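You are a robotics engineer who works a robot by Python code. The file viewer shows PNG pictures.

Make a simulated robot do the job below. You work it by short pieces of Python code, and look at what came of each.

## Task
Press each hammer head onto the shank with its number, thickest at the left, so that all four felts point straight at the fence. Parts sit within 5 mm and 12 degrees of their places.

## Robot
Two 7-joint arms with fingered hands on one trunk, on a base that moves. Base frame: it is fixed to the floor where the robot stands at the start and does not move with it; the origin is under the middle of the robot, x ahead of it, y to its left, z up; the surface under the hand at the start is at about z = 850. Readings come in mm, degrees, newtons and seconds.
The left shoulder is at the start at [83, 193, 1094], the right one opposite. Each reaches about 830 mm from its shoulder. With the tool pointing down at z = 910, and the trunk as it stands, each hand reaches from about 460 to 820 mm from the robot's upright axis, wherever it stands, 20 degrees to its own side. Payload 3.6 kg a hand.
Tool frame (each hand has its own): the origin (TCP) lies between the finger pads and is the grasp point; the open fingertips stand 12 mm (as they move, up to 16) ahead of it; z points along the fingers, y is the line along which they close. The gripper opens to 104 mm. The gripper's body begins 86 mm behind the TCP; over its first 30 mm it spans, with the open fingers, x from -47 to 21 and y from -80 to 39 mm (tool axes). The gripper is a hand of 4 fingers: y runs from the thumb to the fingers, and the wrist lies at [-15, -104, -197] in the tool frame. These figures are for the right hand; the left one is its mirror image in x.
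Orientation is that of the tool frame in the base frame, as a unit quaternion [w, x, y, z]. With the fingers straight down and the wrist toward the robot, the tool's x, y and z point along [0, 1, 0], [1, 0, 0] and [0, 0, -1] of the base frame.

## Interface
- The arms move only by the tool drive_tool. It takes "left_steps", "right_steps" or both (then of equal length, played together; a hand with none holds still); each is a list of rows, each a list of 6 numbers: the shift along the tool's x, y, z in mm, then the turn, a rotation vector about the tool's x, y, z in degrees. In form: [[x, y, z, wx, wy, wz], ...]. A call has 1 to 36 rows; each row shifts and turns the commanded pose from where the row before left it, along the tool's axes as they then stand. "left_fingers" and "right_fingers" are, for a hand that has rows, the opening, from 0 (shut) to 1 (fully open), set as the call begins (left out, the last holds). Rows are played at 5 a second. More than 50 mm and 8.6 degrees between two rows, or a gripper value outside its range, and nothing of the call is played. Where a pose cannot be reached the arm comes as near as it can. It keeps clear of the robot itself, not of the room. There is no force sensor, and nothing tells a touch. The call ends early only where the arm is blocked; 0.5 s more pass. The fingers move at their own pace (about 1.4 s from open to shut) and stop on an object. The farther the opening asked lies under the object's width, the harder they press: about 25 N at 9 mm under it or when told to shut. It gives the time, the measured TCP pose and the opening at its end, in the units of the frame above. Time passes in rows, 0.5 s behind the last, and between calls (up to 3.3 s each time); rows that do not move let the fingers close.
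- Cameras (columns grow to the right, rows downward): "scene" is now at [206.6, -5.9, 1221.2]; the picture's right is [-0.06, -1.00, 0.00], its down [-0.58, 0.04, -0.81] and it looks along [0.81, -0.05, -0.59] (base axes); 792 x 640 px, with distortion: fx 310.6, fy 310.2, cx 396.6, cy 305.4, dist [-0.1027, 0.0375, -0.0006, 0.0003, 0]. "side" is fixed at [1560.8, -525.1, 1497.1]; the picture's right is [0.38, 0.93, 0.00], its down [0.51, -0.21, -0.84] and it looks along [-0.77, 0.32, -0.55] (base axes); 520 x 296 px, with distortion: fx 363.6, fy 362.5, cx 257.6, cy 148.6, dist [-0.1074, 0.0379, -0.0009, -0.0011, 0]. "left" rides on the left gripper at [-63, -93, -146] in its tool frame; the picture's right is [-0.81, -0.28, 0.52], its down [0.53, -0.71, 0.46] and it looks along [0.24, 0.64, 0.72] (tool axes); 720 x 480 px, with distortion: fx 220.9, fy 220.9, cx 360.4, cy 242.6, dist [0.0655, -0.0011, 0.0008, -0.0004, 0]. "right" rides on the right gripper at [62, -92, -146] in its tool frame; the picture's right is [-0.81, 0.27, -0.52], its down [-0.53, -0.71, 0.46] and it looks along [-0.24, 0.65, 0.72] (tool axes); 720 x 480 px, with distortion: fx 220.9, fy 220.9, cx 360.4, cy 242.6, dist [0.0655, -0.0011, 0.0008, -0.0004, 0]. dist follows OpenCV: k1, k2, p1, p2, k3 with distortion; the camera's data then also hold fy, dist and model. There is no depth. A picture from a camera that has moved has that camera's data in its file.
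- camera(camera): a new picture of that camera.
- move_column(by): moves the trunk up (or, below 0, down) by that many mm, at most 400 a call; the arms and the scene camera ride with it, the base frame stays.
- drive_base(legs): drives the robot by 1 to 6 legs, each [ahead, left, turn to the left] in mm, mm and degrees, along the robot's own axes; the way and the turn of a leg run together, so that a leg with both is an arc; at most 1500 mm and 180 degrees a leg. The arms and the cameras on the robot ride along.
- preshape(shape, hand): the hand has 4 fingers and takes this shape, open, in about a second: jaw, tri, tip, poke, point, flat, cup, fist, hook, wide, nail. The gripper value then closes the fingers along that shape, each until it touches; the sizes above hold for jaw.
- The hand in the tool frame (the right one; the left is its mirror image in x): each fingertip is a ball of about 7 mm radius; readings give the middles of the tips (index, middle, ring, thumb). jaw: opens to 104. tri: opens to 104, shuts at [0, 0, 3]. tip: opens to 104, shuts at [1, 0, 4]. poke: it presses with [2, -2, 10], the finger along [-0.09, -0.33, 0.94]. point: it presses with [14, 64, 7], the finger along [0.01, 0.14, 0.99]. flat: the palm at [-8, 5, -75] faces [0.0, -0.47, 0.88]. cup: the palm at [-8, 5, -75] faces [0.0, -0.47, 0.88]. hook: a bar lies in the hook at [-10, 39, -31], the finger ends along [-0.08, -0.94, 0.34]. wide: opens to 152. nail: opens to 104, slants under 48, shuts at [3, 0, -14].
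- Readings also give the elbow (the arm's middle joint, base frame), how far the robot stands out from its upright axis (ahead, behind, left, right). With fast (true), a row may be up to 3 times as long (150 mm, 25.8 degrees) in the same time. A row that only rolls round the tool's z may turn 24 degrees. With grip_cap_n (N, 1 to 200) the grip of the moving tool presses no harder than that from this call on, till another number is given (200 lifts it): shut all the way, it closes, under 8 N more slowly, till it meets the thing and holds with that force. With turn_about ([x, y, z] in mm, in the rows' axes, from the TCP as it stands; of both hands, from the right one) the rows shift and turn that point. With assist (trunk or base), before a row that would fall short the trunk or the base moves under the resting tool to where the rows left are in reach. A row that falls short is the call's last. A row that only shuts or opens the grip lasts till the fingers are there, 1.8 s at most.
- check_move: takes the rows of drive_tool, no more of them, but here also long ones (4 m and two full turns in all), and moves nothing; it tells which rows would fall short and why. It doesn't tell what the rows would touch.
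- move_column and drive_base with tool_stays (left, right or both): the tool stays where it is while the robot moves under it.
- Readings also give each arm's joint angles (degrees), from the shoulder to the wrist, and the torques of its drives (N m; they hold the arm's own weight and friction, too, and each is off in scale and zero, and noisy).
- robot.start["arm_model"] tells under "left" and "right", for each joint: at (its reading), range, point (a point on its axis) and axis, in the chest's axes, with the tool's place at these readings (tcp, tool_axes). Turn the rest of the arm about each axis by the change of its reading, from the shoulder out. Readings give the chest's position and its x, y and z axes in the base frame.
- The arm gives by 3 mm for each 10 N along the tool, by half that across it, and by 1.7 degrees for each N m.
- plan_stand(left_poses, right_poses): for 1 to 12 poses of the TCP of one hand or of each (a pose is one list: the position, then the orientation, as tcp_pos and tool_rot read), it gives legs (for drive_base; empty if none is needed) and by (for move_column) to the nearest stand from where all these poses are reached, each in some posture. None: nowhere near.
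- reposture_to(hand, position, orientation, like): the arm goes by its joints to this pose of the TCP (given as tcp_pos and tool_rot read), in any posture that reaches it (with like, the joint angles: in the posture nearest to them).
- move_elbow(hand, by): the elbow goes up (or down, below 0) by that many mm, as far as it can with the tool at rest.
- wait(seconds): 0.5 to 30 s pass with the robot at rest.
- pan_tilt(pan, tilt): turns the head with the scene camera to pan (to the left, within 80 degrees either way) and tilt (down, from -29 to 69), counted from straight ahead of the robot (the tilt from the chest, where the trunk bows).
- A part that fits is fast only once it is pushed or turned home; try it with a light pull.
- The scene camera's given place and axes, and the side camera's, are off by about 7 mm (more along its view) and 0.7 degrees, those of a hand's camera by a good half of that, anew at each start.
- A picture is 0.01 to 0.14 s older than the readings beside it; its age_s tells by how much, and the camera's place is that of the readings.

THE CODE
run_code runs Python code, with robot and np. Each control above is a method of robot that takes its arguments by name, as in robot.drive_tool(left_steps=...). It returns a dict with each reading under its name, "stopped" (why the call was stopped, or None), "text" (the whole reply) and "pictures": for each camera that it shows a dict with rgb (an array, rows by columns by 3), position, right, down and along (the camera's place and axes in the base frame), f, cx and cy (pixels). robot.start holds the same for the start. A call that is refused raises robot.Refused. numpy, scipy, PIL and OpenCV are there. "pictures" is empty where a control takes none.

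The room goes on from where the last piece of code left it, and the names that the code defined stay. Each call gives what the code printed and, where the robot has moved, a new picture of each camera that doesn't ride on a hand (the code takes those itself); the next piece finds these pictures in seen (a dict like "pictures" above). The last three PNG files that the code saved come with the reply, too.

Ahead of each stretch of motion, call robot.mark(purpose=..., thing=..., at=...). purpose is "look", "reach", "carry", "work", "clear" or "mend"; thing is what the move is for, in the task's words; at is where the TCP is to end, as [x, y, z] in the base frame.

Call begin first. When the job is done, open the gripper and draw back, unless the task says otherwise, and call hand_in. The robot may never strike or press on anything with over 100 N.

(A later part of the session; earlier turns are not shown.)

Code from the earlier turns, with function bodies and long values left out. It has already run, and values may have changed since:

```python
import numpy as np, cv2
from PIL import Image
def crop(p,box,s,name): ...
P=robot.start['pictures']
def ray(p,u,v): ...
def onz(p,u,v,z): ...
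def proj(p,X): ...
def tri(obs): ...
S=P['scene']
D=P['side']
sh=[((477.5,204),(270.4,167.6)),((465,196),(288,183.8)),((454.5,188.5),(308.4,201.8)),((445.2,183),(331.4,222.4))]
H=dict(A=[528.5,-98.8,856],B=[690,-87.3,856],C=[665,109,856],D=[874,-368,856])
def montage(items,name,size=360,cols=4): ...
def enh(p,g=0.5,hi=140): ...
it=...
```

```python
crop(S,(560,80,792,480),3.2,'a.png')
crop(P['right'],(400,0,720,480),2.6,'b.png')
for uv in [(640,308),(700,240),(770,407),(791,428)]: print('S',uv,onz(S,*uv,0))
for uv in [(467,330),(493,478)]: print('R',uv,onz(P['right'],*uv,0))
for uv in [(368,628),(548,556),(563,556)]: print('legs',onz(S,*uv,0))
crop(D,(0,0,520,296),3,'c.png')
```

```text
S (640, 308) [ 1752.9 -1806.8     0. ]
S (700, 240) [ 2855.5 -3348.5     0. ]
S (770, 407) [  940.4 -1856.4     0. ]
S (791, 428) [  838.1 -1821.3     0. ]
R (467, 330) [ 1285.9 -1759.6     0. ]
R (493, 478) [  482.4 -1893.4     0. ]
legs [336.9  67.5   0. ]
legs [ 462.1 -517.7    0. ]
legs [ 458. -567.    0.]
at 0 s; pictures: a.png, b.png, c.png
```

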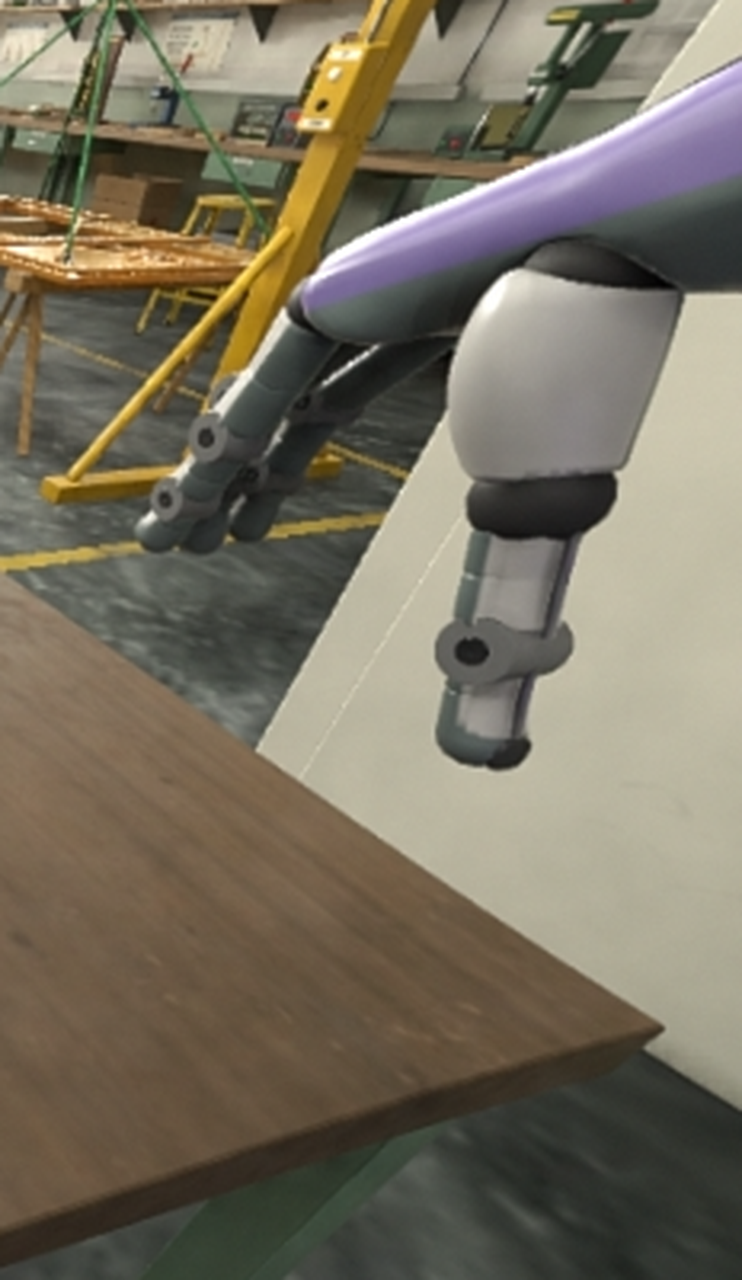

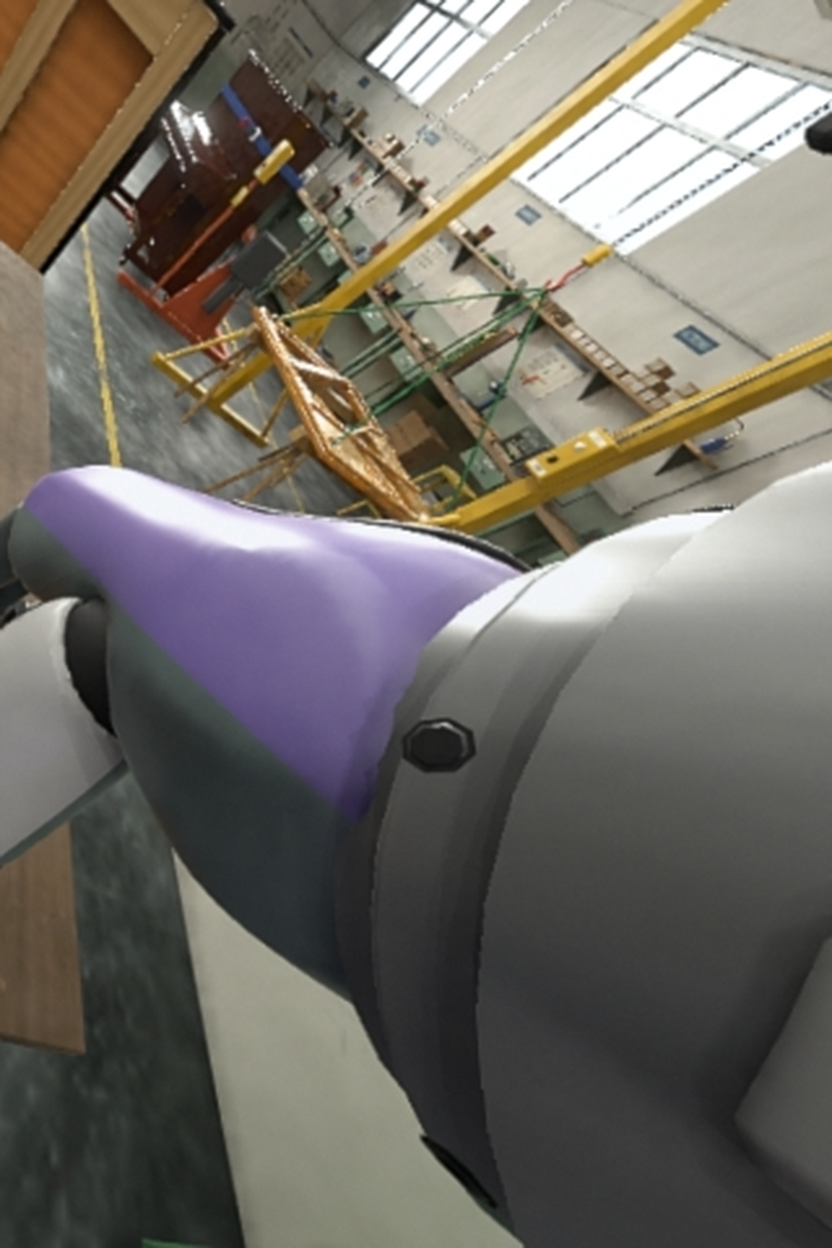

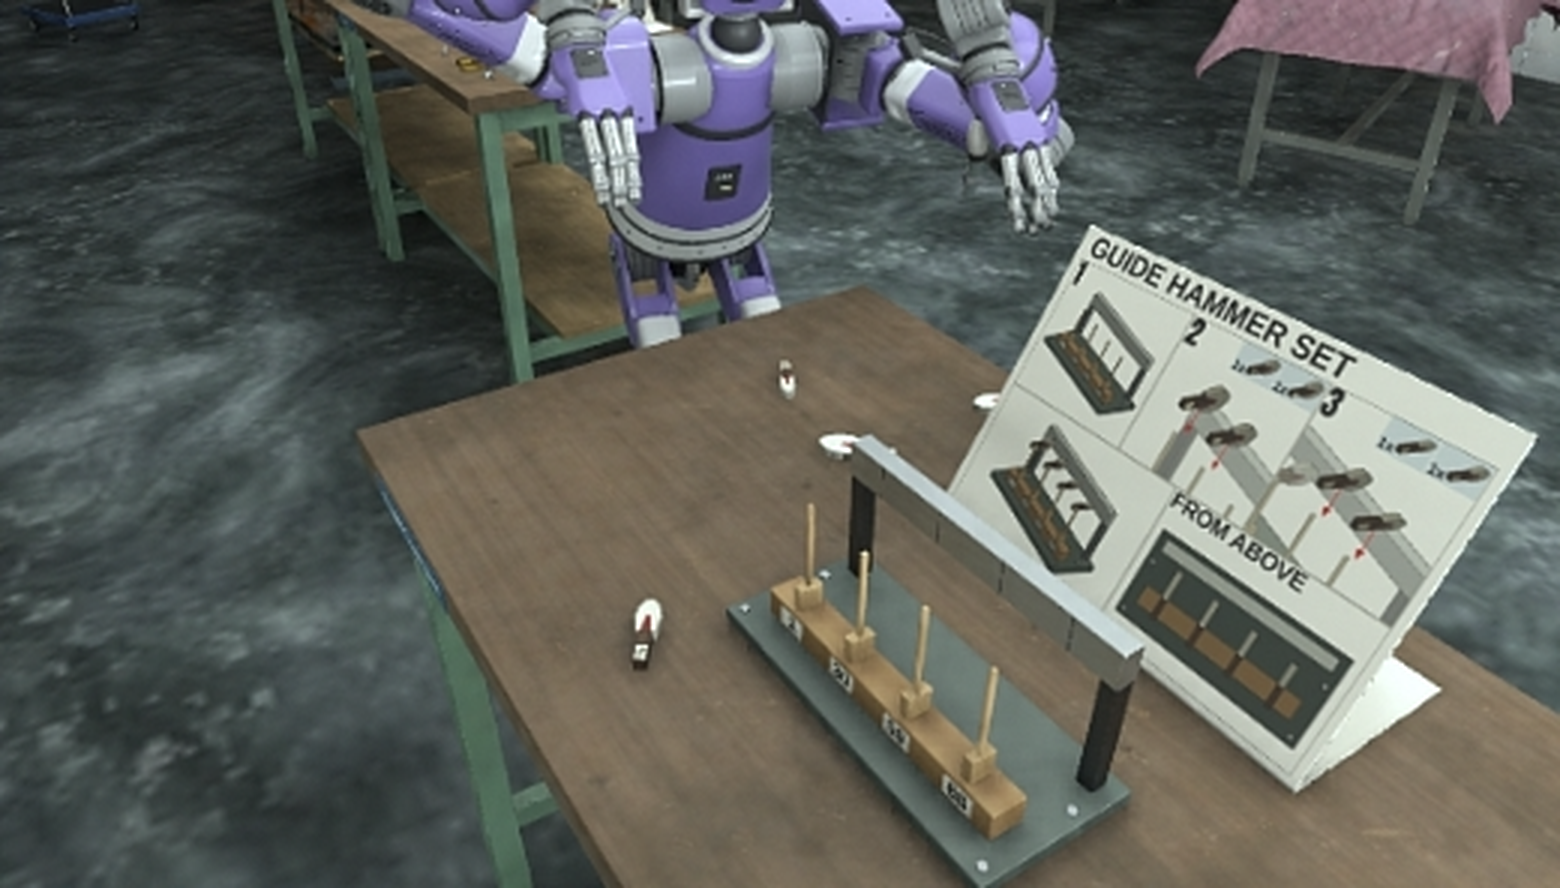

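```python
print('bench corner',onz(D,470/3,97/3,850),onz(D,470/3,97/3,900),onz(D,523/3,385/3,0),onz(D,392/3,258/3,0),onz(D,310/3,155/3,0))
L=P['left'];Rr=P['right']
def ortho(p,c,z,half=55,res=0.25,ang=0):
    n=int(2*half/res);g=(np.arange(n)+.5)*res-half
    a=np.radians(ang);e1=np.array([np.cos(a),np.sin(a),0]);e2=np.array([-np.sin(a),np.cos(a),0])
    U,V=np.meshgrid(g,-g)
    X=np.array([c[0],c[1],z])+U.reshape(-1,1)*e1+V.reshape(-1,1)*e2
    uv=proj(p,X).reshape(n,n,2).astype(np.float32)
    return cv2.remap(p['rgb'],uv[...,0],uv[...,1],cv2.INTER_CUBIC)
def grid(im,res=0.25,step=10,col=(0,255,255)):
    im=im.copy();n=im.shape[0];m=im.shape[1]
    for i in np.arange(-20,21)*step/res:
        for j in np.arange(-20,21)*step/res:
            cv2.circle(im,(int(round(m/2+i-.5)),int(round(n/2+j-.5))),2 if (i==0 or j==0) else 1,col,-1)
    return im
H=dict(A=[530,-100],B=[685,-83],C=[661,110],D=[868,-366]);ang=dict(A=-8,B=-124,C=-98,D=153)
rows=[]
for p in [S,L,Rr,D]:
    rows.append(np.hstack([grid(ortho(p,H[k],861,50,.25,ang[k])[90:310]) for k in H]))
Image.fromarray(np.vstack(rows)).save('a.png')
```

```text
bench corner [-914.8 -232.7  850. ] [-723.5 -255.3  900. ] [-1106.5  -177.8     0. ] [-2171.4  -428.4     0. ] [-3521.2  -657.4     0. ]
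at 0 s; pictures: a.png
```

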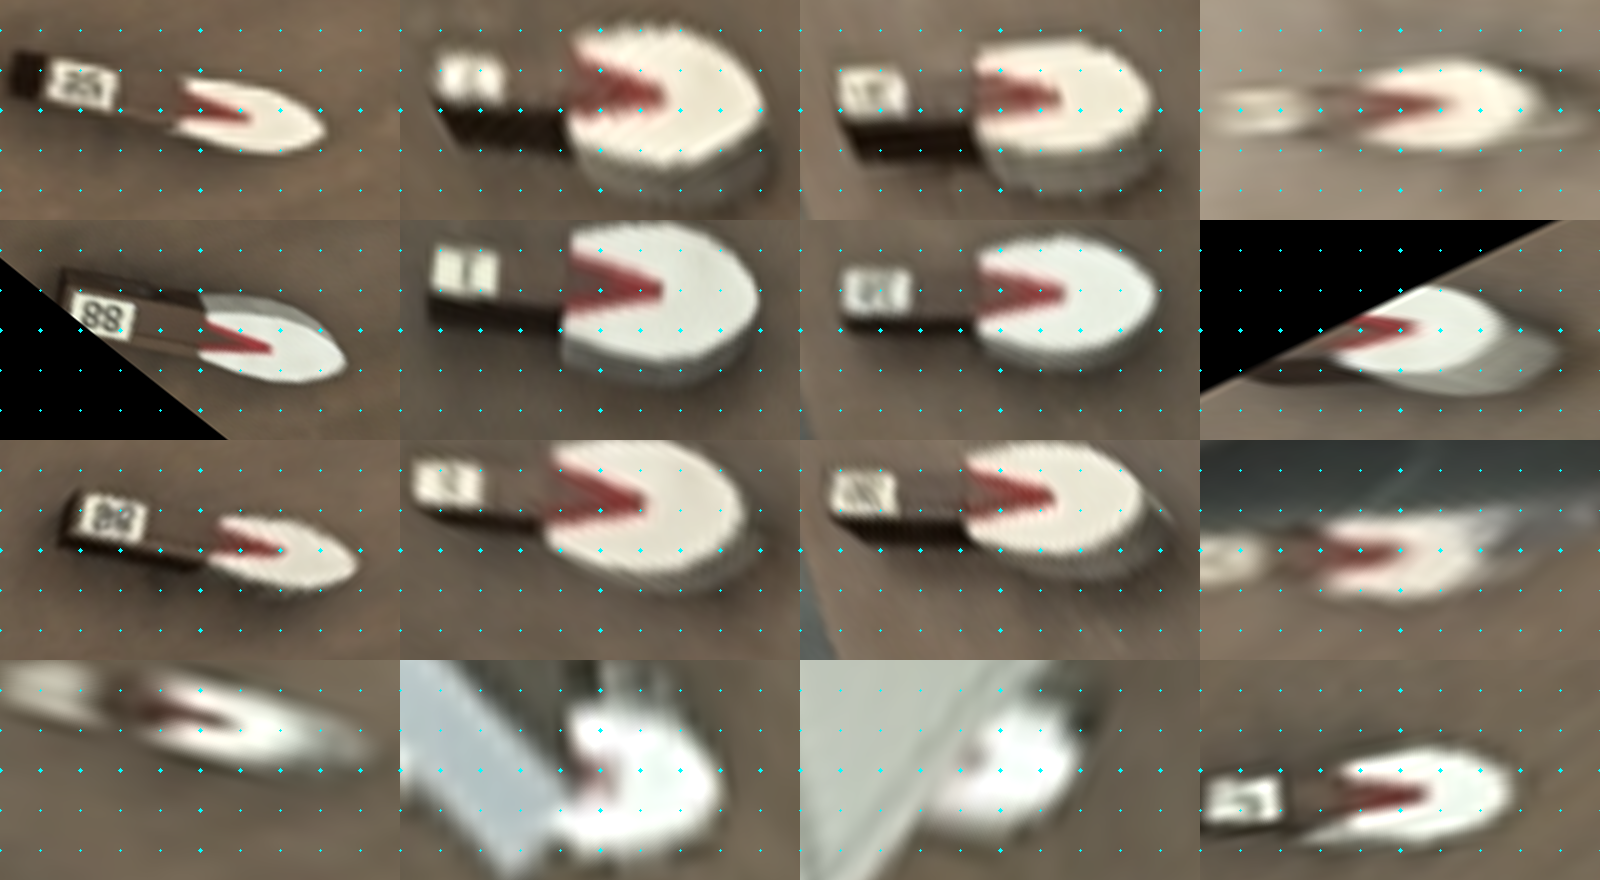

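```python
from scipy.spatial.transform import Rotation as Rot, Slerp
from scipy.optimize import least_squares
AM=robot.start['arm_model']
def q2R(q): return Rot.from_quat([q[1],q[2],q[3],q[0]]).as_matrix()
def R2q(R):
    q=Rot.from_matrix(R).as_quat(); return [float(q[3]),float(q[0]),float(q[1]),float(q[2])]
def rod(a,t):
    K=np.array([[0,-a[2],a[1]],[a[2],0,-a[0]],[-a[1],a[0],0]]);return np.eye(3)+np.sin(t)*K+(1-np.cos(t))*K@K
MD={}
for h in AM:
    m=AM[h];ax=np.array(m['axis'],float);ax/=np.linalg.norm(ax,axis=1)[:,None]
    MD[h]=dict(at=np.array(m['at']),rg=np.array(m['range']),pt=np.array(m['point'],float),ax=ax,tcp=np.array(m['tcp']),R=Rot.from_matrix(np.array(m['tool_axes']).T).as_matrix())
def fk(h,q,full=False):
    m=MD[h];R=np.eye(3);t=np.zeros(3);pts=[];axs=[]
    for i in range(7):
        pts.append(R@m['pt'][i]+t);axs.append(R@m['ax'][i])
        Ri=rod(m['ax'][i],np.radians(q[i]-m['at'][i]));ti=m['pt'][i]-Ri@m['pt'][i]
        t=R@ti+t;R=R@Ri
    p=R@m['tcp']+t;Rt=R@m['R']
    return (p,Rt,np.array(pts),np.array(axs)) if full else (p,Rt)
def ik(h,p,R,q0,it=60,cent=0.05):
    m=MD[h];q=np.array(q0,float);lo,hi=m['rg'][:,0]+1,m['rg'][:,1]-1;mid=(lo+hi)/2
    for k in range(it):
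        pp,RR,pts,axs=fk(h,q,True)
        e=np.r_[(p-pp)/200,Rot.from_matrix(R@RR.T).as_rotvec()]
        J=np.vstack([np.cross(axs,pp-pts).T/200,axs.T])
        Jp=J.T@np.linalg.inv(J@J.T+2e-3*np.eye(6))
        u=(q-mid)/((hi-lo)/2)
        dq=Jp@e+(np.eye(7)-np.linalg.pinv(J)@J)@(-cent*u**5*6)*(k<it-8)
        n=np.abs(dq).max()
        if n>.35:dq*=.35/n
        q=np.clip(q+np.degrees(dq),lo,hi)
    pp,RR=fk(h,q)
    err=np.linalg.norm(p-pp)+200*np.linalg.norm(Rot.from_matrix(R@RR.T).as_rotvec())
    return q,err,float(np.minimum(q-lo,hi-q).min()+1)
def Rz(a): return rod(np.array([0,0,1.]),np.radians(a))
st=robot.start
CH0=(np.array(st['chest position'])-np.array([1.5,-2.7,0]),np.array(st['chest axes']).T)
def chest(base,ch=None):
    ch=ch or CH0
    return Rz(base[2])@ch[0]+np.array([base[0],base[1],0]),Rz(base[2])@ch[1]
def ikall(h,p,R,base,n=12,ch=None,seed=0):
    cp,cR=chest(base,ch);pl=cR.T@(np.array(p)-cp);Rl=cR.T@R
    rs=np.random.RandomState(seed);out=[];m=MD[h]
    for i in range(n):
        q0=rs.uniform(m['rg'][:,0]*.7,m['rg'][:,1]*.8)
        q,e,mg=ik(h,pl,Rl,q0)
        if e<2 and not any(np.abs(q-o[0]).max()<25 for o in out):
            el=cR@fk(h,q,True)[2][3]+cp
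            out.append((q,mg,el))
    return sorted(out,key=lambda o:-o[1])
Z=np.array([0,0,1.])
def pickR(fang,th):
    f=Rz(fang)[:,0];b=np.cross(Z,f);t=np.radians(th)
    z=-Z*np.cos(t)+f*np.sin(t);return np.column_stack([np.cross(b,z),b,z])
JA=9.9
def insR(th,ja=None):
    z=Rz((JA if ja is None else ja)+th)[:,0];y=-Z;return np.column_stack([np.cross(y,z),y,z])
HP=dict(A=([502,-88,857],-18),B=([711,-60,857],-128.5),C=([673,142,857],-99),D=([900,-380,857],155))
SH={1:[929.3,-239.8,989],30:[999.6,-227.6,989],59:[1071.1,-215.6,989],88:[1140.9,-202.9,989]}
import time;t0=time.time()
for k in 'ABC':
  for h,th in [('left',25),('right',40)]:
    for base in [(0,0,0)]:
        o=ikall(h,HP[k][0],pickR(HP[k][1],th),base)
        print(k,h,base,[(q.round(0).tolist(),round(mg),el.round(0).tolist()) for q,mg,el in o])
print(time.time()-t0)
for h in MD:
    p,R,pts,axs=fk(h,np.zeros(7),True);print(h,p,R,pts,axs)
```

```text
A left (0, 0, 0) [([135.0, -12.0, -113.0, 90.0, -104.0, 99.0, 1.0], 11, [377.0, 107.0, 1147.0])]
A right (0, 0, 0) [([52.0, 24.0, -23.0, 133.0, -151.0, 84.0, 138.0], 11, [202.0, -303.0, 828.0]), ([63.0, 39.0, -38.0, 134.0, 32.0, -75.0, -25.0], 10, [227.0, -372.0, 885.0]), ([-37.0, 133.0, 50.0, 134.0, 19.0, -45.0, 38.0], 10, [304.0, -401.0, 1154.0])]
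B left (0, 0, 0) []
B right (0, 0, 0) []
C left (0, 0, 0) [([93.0, 36.0, -49.0, 75.0, 69.0, -61.0, 25.0], 54, [321.0, 361.0, 977.0]), ([80.0, 17.0, -13.0, 75.0, 44.0, -80.0, 12.0], 35, [322.0, 282.0, 912.0]), ([110.0, 42.0, -80.0, 75.0, -94.0, 45.0, -151.0], 21, [327.0, 384.0, 1041.0]), ([-49.0, 140.0, 64.0, 75.0, 111.0, -28.0, 25.0], 7, [337.0, 376.0, 1116.0])]
C right (0, 0, 0) []
1.077873706817627
left [ -15.3  177.7 -820.4] [[-0.   0.8 -0.6]
 [ 1.   0.   0. ]
 [ 0.  -0.6 -0.8]] [[  20.   124.6    0. ]
 [  20.   192.6    0. ]
 [  20.   192.6  -93.6]
 [  49.2  192.6 -312. ]
 [  20.1  192.7 -404.1]
 [  20.   192.6 -600. ]
 [  20.   192.7 -655.1]] [[ 0. -1.  0.]
 [ 1.  0. -0.]
 [ 0. -0.  1.]
 [-0. -1. -0.]
 [-0. -0.  1.]
 [ 0. -1. -0.]
 [-0. -0.  1.]]
right [ -15.3 -177.5 -820.5] [[-0.   0.8 -0.6]
 [ 1.   0.   0. ]
 [ 0.  -0.6 -0.8]] [[  20.  -124.6    0. ]
 [  20.  -192.6    0. ]
 [  19.9 -192.6  -93.6]
 [  49.2 -192.5 -312. ]
 [  20.  -192.6 -404.2]
 [  19.9 -192.5 -600.1]
 [  19.9 -192.5 -655. ]] [[ 0. -1.  0.]
 [-1.  0. -0.]
 [-0. -0. -1.]
 [ 0. -1. -0.]
 [ 0.  0. -1.]
 [ 0. -1. -0.]
 [ 0.  0. -1.]]
at 0 s; pictures: none, as the robot has not moved
```

```python
TA=10.5;T0=np.array([437.7,-573.7,0])
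def t2b(x,y,a): 
    p=T0+Rz(TA)@np.array([x,y,0.]);return (p[0],p[1],a+TA)
def b2t(p): return Rz(-TA)@(np.array([p[0],p[1],0])-T0)
def insP(n): return np.array(SH[n])-18*Rz(JA)[:,1]
def best(h,p,R,base,n=6,ch=None):
    cp,cR=chest(base,ch);w=np.array(p)+R@np.array([15 if h=='left' else -15,-104,-197])
    sh=cp+cR@np.array([20,192.6*(1 if h=='left' else -1),0]);d=np.linalg.norm(w-sh)
    if d>598 or d<200: return '  --   '
    o=ikall(h,p,R,base,n,ch)
    return '%3d/%3d'%(o[0][1],d) if o else '  xx   '
print('front stands: tableX, heading | L1 L30 L59 L88 | R1 R30 R59 R88 | A-left A-right D-left D-right')
for a in [45,60,75,90,110]:
  for x in [0,150,300,450,600]:
    b=t2b(x,-330,a)
    print(a,x,'|',*[best('left',insP(n),insR(30),b) for n in SH],'|',*[best('right',insP(n),insR(45),b) for n in SH],'|',best('left',HP['A'][0],pickR(HP['A'][1],30),b),best('right',HP['A'][0],pickR(HP['A'][1],45),b),best('left',HP['D'][0],pickR(HP['D'][1],30),b),best('right',HP['D'][0],pickR(HP['D'][1],45),b))
print('back-corner stands: B-left C-right | B-right C-left')
for (x,y) in [(-330,600),(-330,700),(-300,830),(-233,921),(-126,993),(0,1018)]:
  for a in [0,-15,-30,-45,-60]:
    b=t2b(x,y,a)
    print(x,y,a,np.round(b),best('left',HP['B'][0],pickR(HP['B'][1],25),b),best('right',HP['C'][0],pickR(HP['C'][1],45),b),'|',best('right',HP['B'][0],pickR(HP['B'][1],25),b),best('left',HP['C'][0],pickR(HP['C'][1],30),b))
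print(robot.plan_stand(left_poses=[HP['B'][0]+R2q(pickR(HP['B'][1],25))],right_poses=[HP['C'][0]+R2q(pickR(HP['C'][1],45))]))
print(robot.plan_stand(right_poses=[HP['B'][0]+R2q(pickR(HP['B'][1],25))],left_poses=[HP['C'][0]+R2q(pickR(HP['C'][1],30))]))
print(robot.plan_stand(left_poses=[HP['B'][0]+R2q(pickR(HP['B'][1],25))]))
```

```text
front stands: tableX, heading | L1 L30 L59 L88 | R1 R30 R59 R88 | A-left A-right D-left D-right
45 0 |  40/521  21/585   --      --    |  30/538  30/568   --      --    |  45/572   --      --      --   
45 150 |  34/395  49/453  41/515  23/578 |  21/502  27/513  30/534  31/564 |  44/569   --      --      --   
45 300 |  10/292  20/336  33/389  48/447 |   3/509  12/499  21/499  27/510 |   --      --      2/501  23/554
45 450 |   xx      3/257   9/287  19/331 |   xx      xx      2/508  12/498 |   --      --      5/383  12/529
45 600 |   8/281   2/253   xx      2/253 |   --      xx      xx      xx    |   --      --      xx      xx   
60 0 |  12/577   --      --      --    |  40/485  50/516  42/555   --    |   --      --      --      --   
60 150 |  45/450  31/508  14/570   --    |  24/449  30/460  39/481  48/512 |  29/593   --      --     16/564
60 300 |  22/343  33/390  46/444  32/502 |  15/461  19/448  23/446  29/457 |   --      --      xx     36/501
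60 450 |   7/278  12/301  20/337  31/384 |   xx      9/485  15/460  18/447 |   --      --      6/436  34/478
60 600 |   9/287   6/272   7/275  11/297 |   --      xx      xx      8/486 |   --      --      3/342  13/500
75 0 |   --      --      --      --    |  35/436  45/471  45/514  30/562 |   --      --      --      --   
75 150 |  22/505   6/563   --      --    |  18/395  25/408  34/432  44/466 |   --      --      --     22/521
75 300 |  35/398  36/445  24/499   8/556 |   2/409  13/395  17/393  24/405 |   --      --      --     41/451
75 450 |  18/326  24/353  34/392  37/439 |   xx      xx      2/409  12/394 |   --      --      3/491  42/425
75 600 |  15/315  14/311  17/322  23/349 |   xx      xx      xx      xx    |   --      --      6/395  33/450
90 0 |   --      --      --      --    |  35/398  41/438  46/486  43/539 |   --      --      --      --   
90 150 |   xx      --      --      --    |  21/346  26/363  34/393  41/433 |   --      --      --     33/490
90 300 |  29/453  16/499   1/551   --    |   5/355  10/342  20/343  26/360 |   --      --      --     38/410
90 450 |  31/380  38/409  28/447  18/493 |   xx      2/383   5/355   9/341 |   --      --      xx     29/375
90 600 |  26/360  26/361  30/377  37/404 |   xx      xx      xx      1/385 |   --      --      6/449  35/398
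110 0 |   --      --      --      --    |  29/372  41/422  47/477  49/536 |   --      --      --      xx   
110 150 |   --      --      --      --    |  11/297  18/326  27/366  40/416 |   --      --      --     31/476
110 300 |   3/520   xx      --      --    |   9/288   8/282  10/293  17/321 |   --      --      --     30/377
110 450 |  28/454  17/480   4/515   xx    |   3/350   8/312   9/287   8/280 |   --      --      --     17/321
110 600 |  44/431  39/435  29/450  18/476 |   xx      1/401   2/352   7/314 |   --      --      1/518  19/331
back-corner stands: B-left C-right | B-right C-left
-330 600 0 [  4. -44.  10.]   --      --    |   --     45/554
-330 600 -15 [  4. -44.  -4.]  26/596   --    |   --     49/508
-330 600 -30 [  4. -44. -20.]  46/548   --    |   --     51/473
-330 600 -45 [  4. -44. -34.]  47/512   --    |   --     51/456
-330 600 -60 [  4. -44. -50.]  58/491   --    |   --     46/460
-330 700 0 [-14.  54.  10.]   --      --    |   --     35/562
-330 700 -15 [-14.  54.  -4.]   --      --    |   --     59/511
-330 700 -30 [-14.  54. -20.]  40/580   --    |   --     49/469
-330 700 -45 [-14.  54. -34.]  47/537   --    |   --     46/441
-330 700 -60 [-14.  54. -50.]  49/507   --    |   --     44/433
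-300 830 0 [ -9. 188.  10.]   --     14/560 |  29/570  23/571
-300 830 -15 [ -9. 188.  -4.]   --      --    |   --     48/516
-300 830 -30 [ -9. 188. -20.]   --      --    |   --     54/466
-300 830 -45 [ -9. 188. -34.]  47/569   --    |   --     42/425
-300 830 -60 [ -9. 188. -50.]  48/529   --    |   --     36/401
-233 921 0 [ 41. 289.  10.]   --     15/474 |  28/523  15/557
-233 921 -15 [ 41. 289.  -4.]   --     13/526 |  34/569  40/502
-233 921 -30 [ 41. 289. -20.]   --      3/579 |   --     48/448
-233 921 -45 [ 41. 289. -34.]  41/575   --    |   --     35/400
-233 921 -60 [ 41. 289. -50.]  57/528   --    |   --     26/363
-126 993 0 [133. 380.  10.]   --     16/362 |  28/454   8/525
-126 993 -15 [133. 380.  -4.]   --     14/413 |  30/492  27/473
-126 993 -30 [133. 380. -20.]   --     12/465 |  19/541  40/419
-126 993 -45 [133. 380. -34.]  34/565   9/516 |   9/594  27/365
-126 993 -60 [133. 380. -50.]  58/513   xx    |   --     16/317
0 1018 0 [252. 427.  10.]   --      xx    |  27/367   3/473
0 1018 -15 [252. 427.  -4.]   --     10/290 |  27/397  19/428
0 1018 -30 [252. 427. -20.]   xx     12/342 |  18/441  30/378
0 1018 -45 [252. 427. -34.]  28/534  10/392 |  16/492  17/324
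0 1018 -60 [252. 427. -50.]  49/479   7/439 |  19/546   6/271
{'stopped': None, 'text': 'legs: [[300.0, 375.0, 0.0], [0.0, 0.0, -30.0]]\nby: 0.0', 'legs': [[300.0, 375.0, 0.0], [0.0, 0.0, -30.0]], 'by': 0.0, 'pictures': {}}
{'stopped': None, 'text': 'legs: [[150.0, 300.0, 0.0]]\nby: 0.0', 'legs': [[150.0, 300.0, 0.0]], 'by': 0.0, 'pictures': {}}
{'stopped': None, 'text': 'legs: [[150.0, -150.0, 0.0]]\nby: 0.0', 'legs': [[150.0, -150.0, 0.0]], 'by': 0.0, 'pictures': {}}
at 0 s; pictures: scene, side
```

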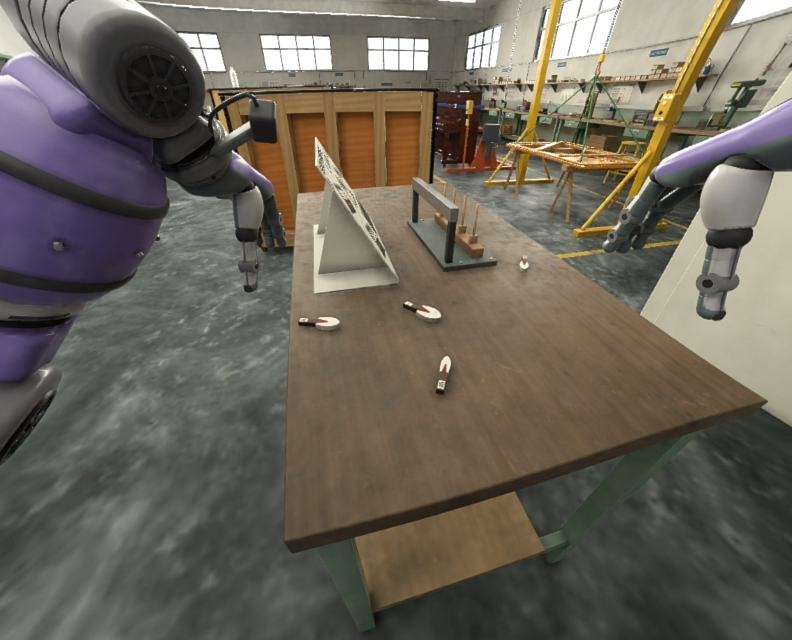

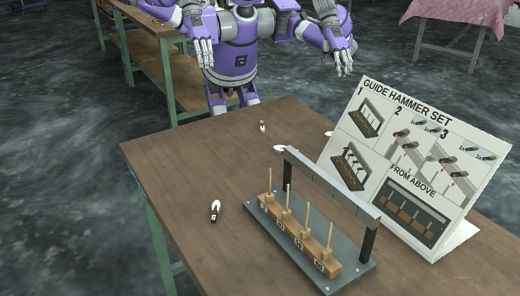

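```python
def show(h,p,R,b,tag=''):
    print(tag,h)
    for q,mg,el in ikall(h,p,R,b,16): print('    ',q.round(0).tolist(),round(mg),'elbow',el.round(0),'tbl',b2t(el)[:2].round(0))
B1=(50,290,0)
show('left',HP['C'][0],pickR(HP['C'][1],30),B1,'C')
show('right',HP['B'][0],pickR(HP['B'][1],25),B1,'B')
F1=t2b(170,-320,52);print(F1)
show('left',insP(30),insR(30),F1,'30')
show('right',insP(1),insR(25),F1,'1')
show('left',HP['A'][0],pickR(HP['A'][1],30),F1,'A')
F2=t2b(280,-320,58);print(F2)
show('right',HP['D'][0],pickR(HP['D'][1],45),F2,'D')
show('left',insP(88),insR(30),F2,'88')
show('right',insP(59),insR(45),F2,'59')
r=robot.check_move(left_steps=[[0,0,-20,0,0,0]]);print(r['text'])
```

```text
C left
     [116.0, 11.0, -94.0, 75.0, -120.0, 42.0, -102.0] 34 elbow [ 441.  516. 1055.] tbl [ 202. 1071.]
     [100.0, 8.0, -68.0, 75.0, 47.0, -57.0, 65.0] 31 elbow [423. 503. 980.] tbl [ 182. 1062.]
B right
     [127.0, 33.0, -109.0, 62.0, -123.0, 84.0, -115.0] 31 elbow [ 409.  -44. 1103.] tbl [ 68. 526.]
     [88.0, 3.0, 4.0, 62.0, -40.0, -92.0, 15.0] 23 elbow [403.  84. 939.] tbl [ 86. 653.]
     [138.0, -17.0, 134.0, 62.0, 11.0, 36.0, -150.0] 6 elbow [ 430.  175. 1151.] tbl [129. 737.]
     [88.0, -0.0, 9.0, 62.0, 135.0, 90.0, -168.0] 4 elbow [404.  98. 940.] tbl [ 90. 667.]
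(np.float64(663.1687024433595), np.float64(-857.3615310868005), 62.5)
30 left
     [121.0, 25.0, -87.0, 93.0, 46.0, -57.0, -122.0] 48 elbow [ 572. -385. 1084.] tbl [166. 161.]
     [120.0, 25.0, -86.0, 93.0, -135.0, 58.0, 57.0] 29 elbow [ 572. -385. 1081.] tbl [166. 161.]
     [76.0, -22.0, -6.0, 93.0, -5.0, -85.0, 169.0] 1 elbow [ 733. -558.  901.] tbl [293. -38.]
1 right
     [135.0, -8.0, -107.0, 70.0, -123.0, 91.0, 107.0] 15 elbow [ 946. -574. 1150.] tbl [500. -93.]
     [123.0, -6.0, -90.0, 70.0, 38.0, -100.0, -82.0] 15 elbow [ 957. -572. 1095.] tbl [511. -93.]
A left
     [80.0, 54.0, -13.0, 49.0, 81.0, -71.0, -9.0] 44 elbow [ 379. -440.  987.] tbl [-34. 142.]
     [84.0, 36.0, 29.0, 49.0, 39.0, -89.0, -20.0] 26 elbow [ 451. -422.  959.] tbl [ 41. 147.]
     [109.0, 21.0, 83.0, 49.0, -26.0, -92.0, -48.0] 23 elbow [ 532. -388. 1029.] tbl [127. 165.]
     [-34.0, 129.0, 4.0, 49.0, 31.0, 47.0, 130.0] 18 elbow [ 403. -411. 1145.] tbl [ -4. 166.]
     [-57.0, 113.0, 71.0, 49.0, 145.0, -47.0, -21.0] 9 elbow [ 352. -435. 1085.] tbl [-59. 152.]
     [112.0, 67.0, -89.0, 49.0, -48.0, 50.0, 163.0] 9 elbow [ 349. -438. 1067.] tbl [-63. 149.]
(np.float64(771.3267422753945), np.float64(-837.3156232826643), 68.5)
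D right
     [111.0, 25.0, -87.0, 77.0, -45.0, 80.0, 32.0] 35 elbow [1182. -602. 1033.] tbl [ 727. -163.]
     [95.0, 21.0, -59.0, 77.0, 115.0, -94.0, -138.0] 21 elbow [1157. -610.  964.] tbl [ 700. -166.]
88 left
     [124.0, 9.0, -91.0, 77.0, -130.0, 51.0, 54.0] 32 elbow [ 715. -391. 1096.] tbl [306. 129.]
     [123.0, 9.0, -90.0, 77.0, 50.0, -52.0, -127.0] 32 elbow [ 715. -391. 1092.] tbl [306. 129.]
59 right
     [133.0, 19.0, -103.0, 96.0, -135.0, 82.0, 97.0] 29 elbow [1158. -580. 1142.] tbl [ 708. -137.]
     [122.0, 20.0, -88.0, 96.0, 36.0, -90.0, -92.0] 25 elbow [1164. -579. 1088.] tbl [ 713. -138.]
     [74.0, -19.0, -17.0, 96.0, 148.0, 93.0, 22.0] 4 elbow [ 954. -593.  891.] tbl [ 504. -113.]
every row is in reach
left fingertips at the last pose, as now bent (base frame): [[630.0, 132.0, 1062.0], [631.0, 149.0, 1061.0], [632.0, 166.0, 1065.0], [513.0, 138.0, 1063.0]]
at 0 s; pictures: scene, side
```

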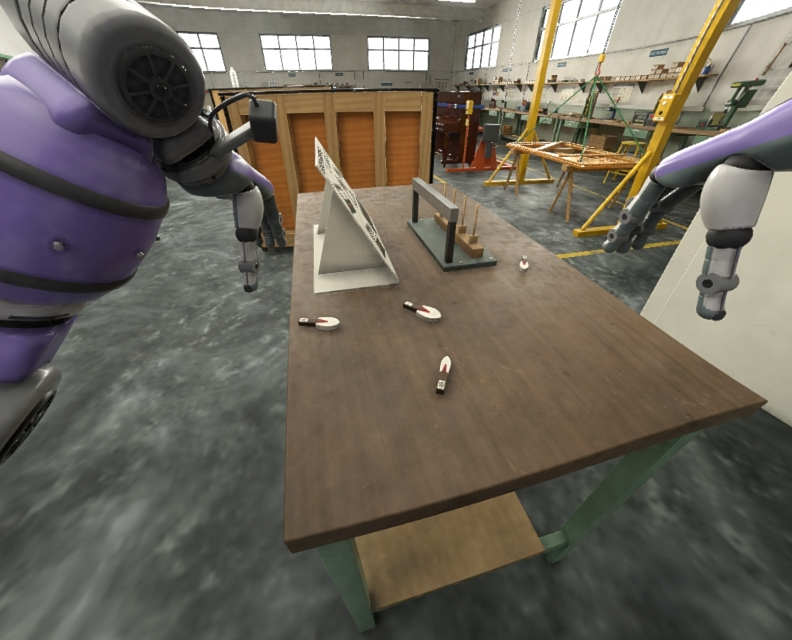

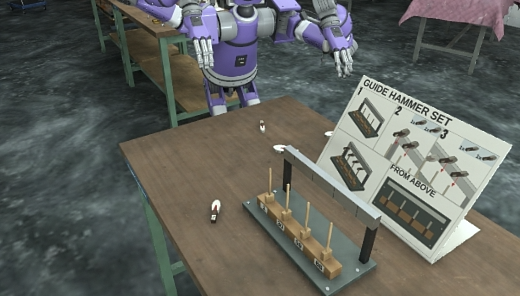

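```python
robot.mark(purpose='reach',thing='hammer head 30',at=[673,142,860])
r=robot.preshape(shape='tip',hand='left');print(r['text'])
LOG=[]
def cam(c):
    r=robot.camera(camera=c);p=r['pictures'][c];p['rd']={k:v for k,v in r.items() if k not in('pictures','text')};p['name']=c;LOG.append(p);return p
pl=cam('left');print(pl['rd'].keys())
crop(pl,(100,100,500,440),3,'a.png')
ps=cam('scene');crop(ps,(170,80,330,310),5,'b.png')
pd=cam('side');crop(pd,(305,0,375,90),10,'c.png')
```

```text
time: 0.9
left_tcp_pos: [571.8, 138.7, 1046.0]
left_tool_rot: [0.0, 0.707, 0.708, -0.001]
left_finger_gap: 103.5
left_shape: tip
left_fingertips: [[-0.3, 58.6, 3.3], [8.5, -3.9, -41.9], [25.8, -7.4, -52.2], [-0.4, -58.6, 1.2]]
left_joint angles: [105.8, 27.5, -35.8, 104.3, 45.6, -115.2, 43.0]
left_joint torques: [13.62, -0.28, 2.84, 0.59, -0.21, 0.82, -0.15]
left_elbow: [363.4, 321.9, 1033.9]
right_tcp_pos: [439.7, -263.6, 1089.4]
right_tool_rot: [0.0, 0.707, 0.707, 0.0]
right_finger_gap: 103.7
right_shape: jaw
right_fingertips: [[5.9, 58.5, 3.1], [-11.3, 58.2, 4.2], [-28.2, 58.1, 0.0], [-0.3, -59.2, 2.2]]
right_joint angles: [35.6, 122.9, 22.1, 125.2, 104.1, -61.7, 47.6]
right_joint torques: [5.16, 8.3, 5.4, -3.0, -0.52, 0.4, 0.17]
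right_elbow: [99.6, -447.5, 1272.0]
trunk travel left (down, up): [-325.0, 211.0]
robot x, y, heading: [1.5, -2.7, 0.0]
stands out: [639.0, 279.0, 397.0, 528.0]
chest position: [66.0, 0.8, 1104.7]
chest axes: [[0.8388, 0.0, -0.5444], [0.0, 1.0, 0.0], [0.5444, 0.0, 0.8388]]
head pan, tilt: [-3.6, 35.9]
dict_keys(['stopped', 'taken'])
at 1 s; pictures: scene, side, a.png, b.png, c.png
```

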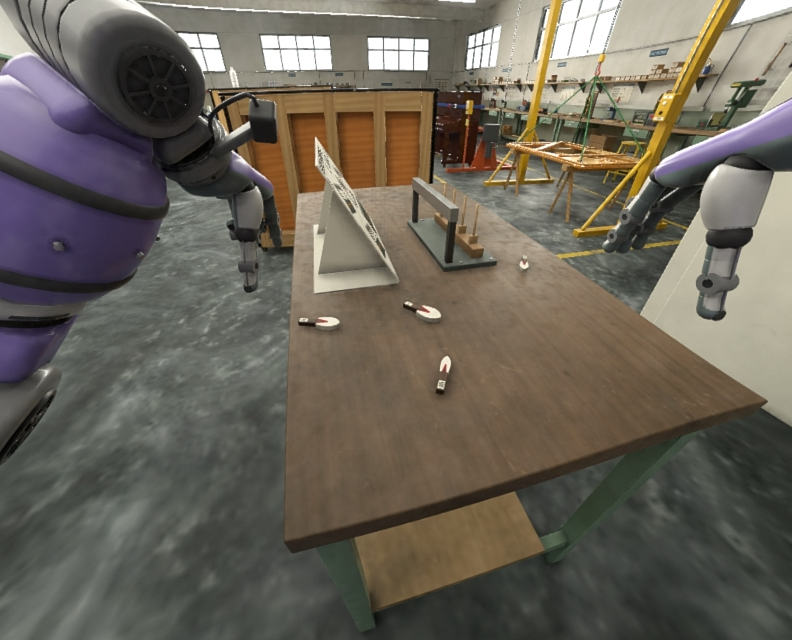

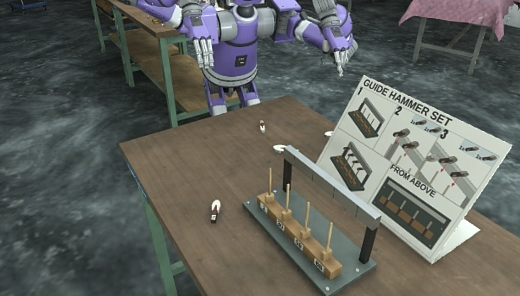

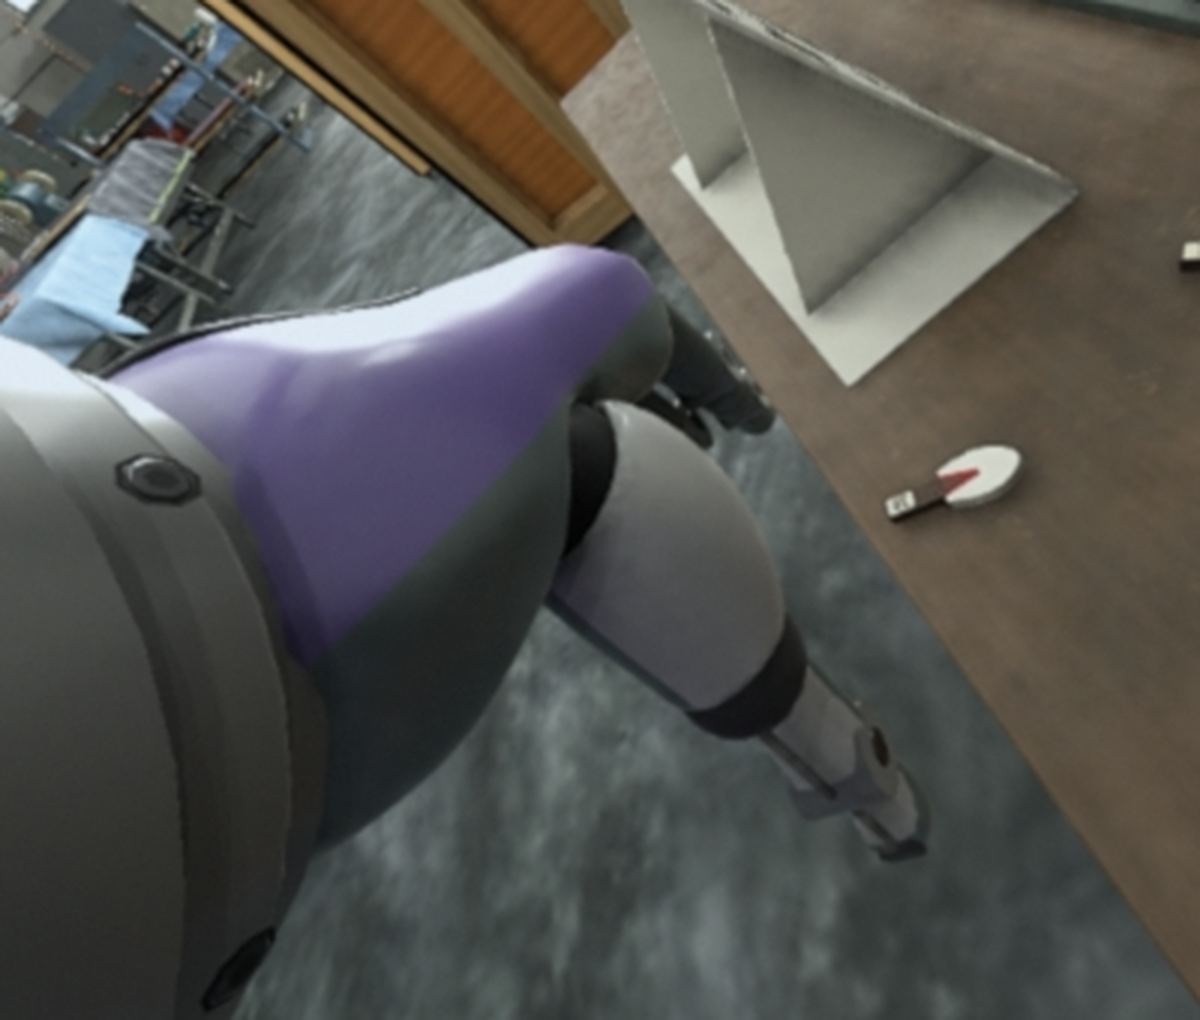

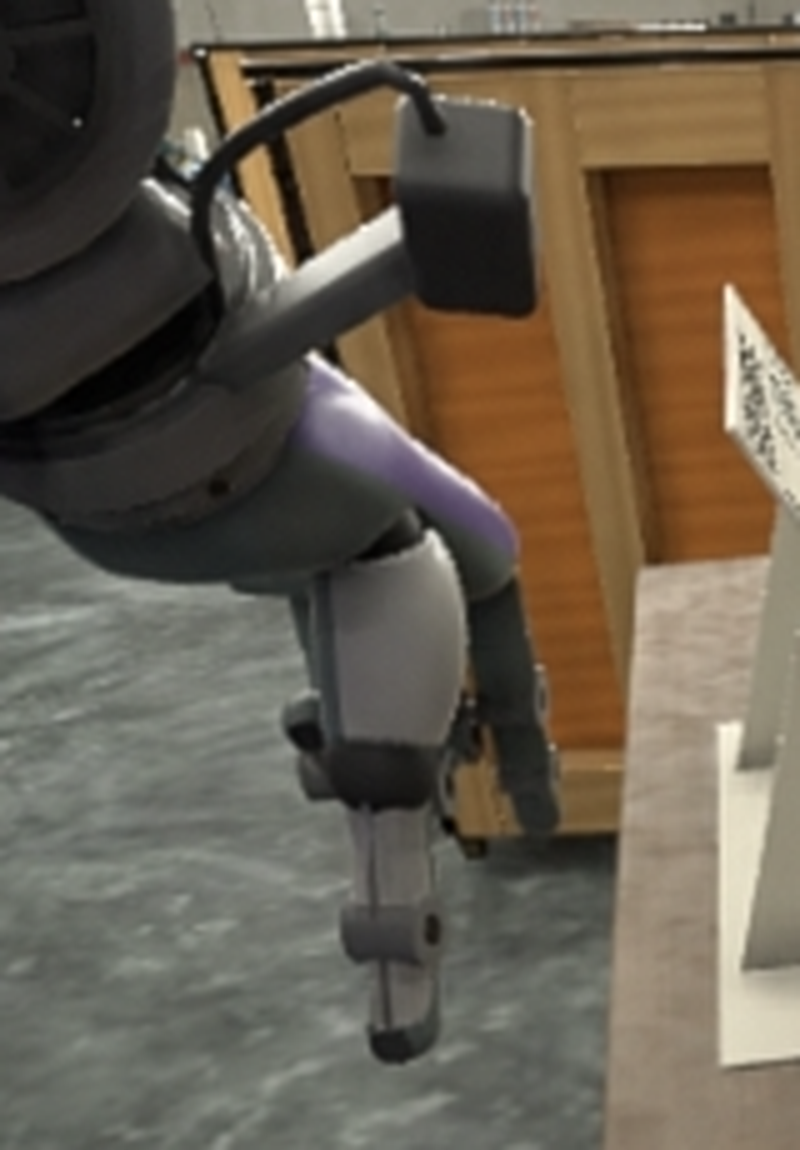

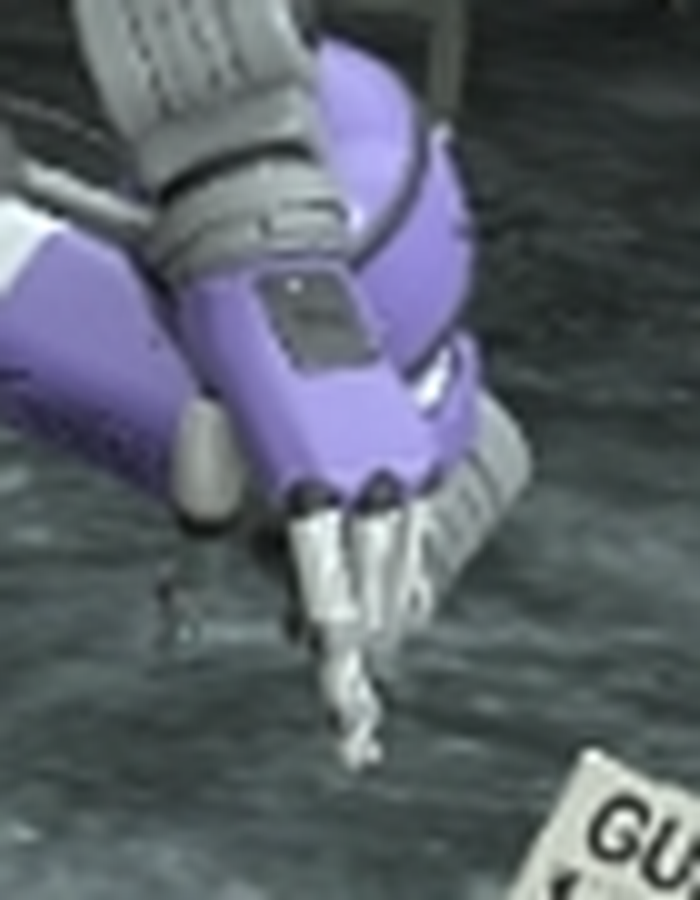

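```python
RD=dict(r);CMD={}
def meas(h): return np.array(RD[h+'_tcp_pos'],float),q2R(RD[h+'_tool_rot'])
def sync():
    for h in ('left','right'): CMD[h]=meas(h)
sync()
def upd(r):
    RD.update({k:v for k,v in r.items() if k!='pictures'});return r
def cam(c):
    r=robot.camera(camera=c);p=r['pictures'][c];p['rd']={k:v for k,v in RD.items() if k!='text'};p['name']=c;LOG.append(p);return p
def ang(Ra,Rb): return np.degrees(np.linalg.norm(Rot.from_matrix(Ra.T@Rb).as_rotvec()))
def path(start,wps,mm=38,dg=7.6,n=None,ease=True,sm=0.12):
    W=[start]+[(np.array(p,float),R) for p,R in wps]
    d=[max(np.linalg.norm(W[i+1][0]-W[i][0])/mm,ang(W[i][1],W[i+1][1])/dg,1e-6) for i in range(len(W)-1)]
    s=np.r_[0,np.cumsum(d)];L=s[-1]
    if n is None: n=max(1,int(np.ceil(L+(1.0 if ease and L>1.5 else 0))))
    w=np.ones(n)
    if ease and n>=3: w[0]=.55;w[-1]=.45
    t=np.cumsum(w)/w.sum()*L;t[-1]=L
    sl=Slerp(s,Rot.from_matrix([x[1] for x in W]));Pp=np.array([x[0] for x in W])
    out=[]
    for ti in t:
        rad=min(sm*L,ti,L-ti,1.5) if len(W)>2 else 0
        ts=np.clip(ti+np.linspace(-rad,rad,7),0,L)
        out.append((np.array([np.interp(ts,s,Pp[:,k]).mean() for k in range(3)]),sl(ts).mean().as_matrix()))
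    return out
def rows(start,poses):
    p,R=start;o=[]
    for p2,R2 in poses:
        o.append([float(x) for x in np.r_[R.T@(p2-p),np.degrees(Rot.from_matrix(R.T@R2).as_rotvec())]]);p,R=p2,R2
    return o
def rep(h):
    p,R=meas(h);print(h,'tcp',p,'err',p-CMD[h][0],'ang %.2f'%ang(R,CMD[h][1]),'gap',RD[h+'_finger_gap'],'q',np.round(RD[h+'_joint angles']).tolist(),'elbow',RD[h+'_elbow'],'tips',RD[h+'_fingertips'][0],RD[h+'_fingertips'][3],'tq',RD[h+'_joint torques'])
def play(check=False,**kw):
    a={};hs=[h for h in('left','right') if h in kw]
    for h in hs: a[h+'_steps']=rows(CMD[h],kw[h])
    if check:
        print(robot.check_move(**a)['text']);return
    for k in kw:
        if k not in hs:a[k]=kw[k]
    r=upd(robot.drive_tool(**a))
    for h in hs: CMD[h]=kw[h][-1]
    print('t',r['time'],'rows',len(kw[hs[0]]),'stopped',r['stopped'],'chest',r['chest position'])
    if r['stopped']: print(r['text'])
    for h in hs: rep(h)
    return r
thC=30
hov=(np.array([673,146,860+55.]),pickR(-99,thC))
pp=path(CMD['left'],[hov])
play(check=True,left=pp)
r=play(left=pp,left_fingers=0.36)
pl=cam('left');ps=cam('scene')
crop(pl,(180,100,540,400),3.5,'a.png');crop(ps,(200,200,400,380),5,'b.png')
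```

```text
every row is in reach
left fingertips at the last pose, as now bent (base frame): [[731.0, 135.0, 912.0], [674.0, 175.0, 946.0], [674.0, 194.0, 947.0], [615.0, 154.0, 913.0]]
t 2.7 rows 6 stopped None chest [65.2, 0.0, 1106.5]
left tcp [673.9 146.3 914.7] err [ 0.9  0.3 -0.3] ang 0.25 gap 36.4 q [90.0, 30.0, -29.0, 75.0, 64.0, -74.0, 21.0] elbow [330.8, 335.4, 964.9] tips [-0.3, 25.0, 3.8] [-0.9, -26.2, 3.1] tq [15.41, 2.34, 2.73, 2.39, 0.51, 1.01, -0.17]
at 3 s; pictures: scene, side, a.png, b.png
```

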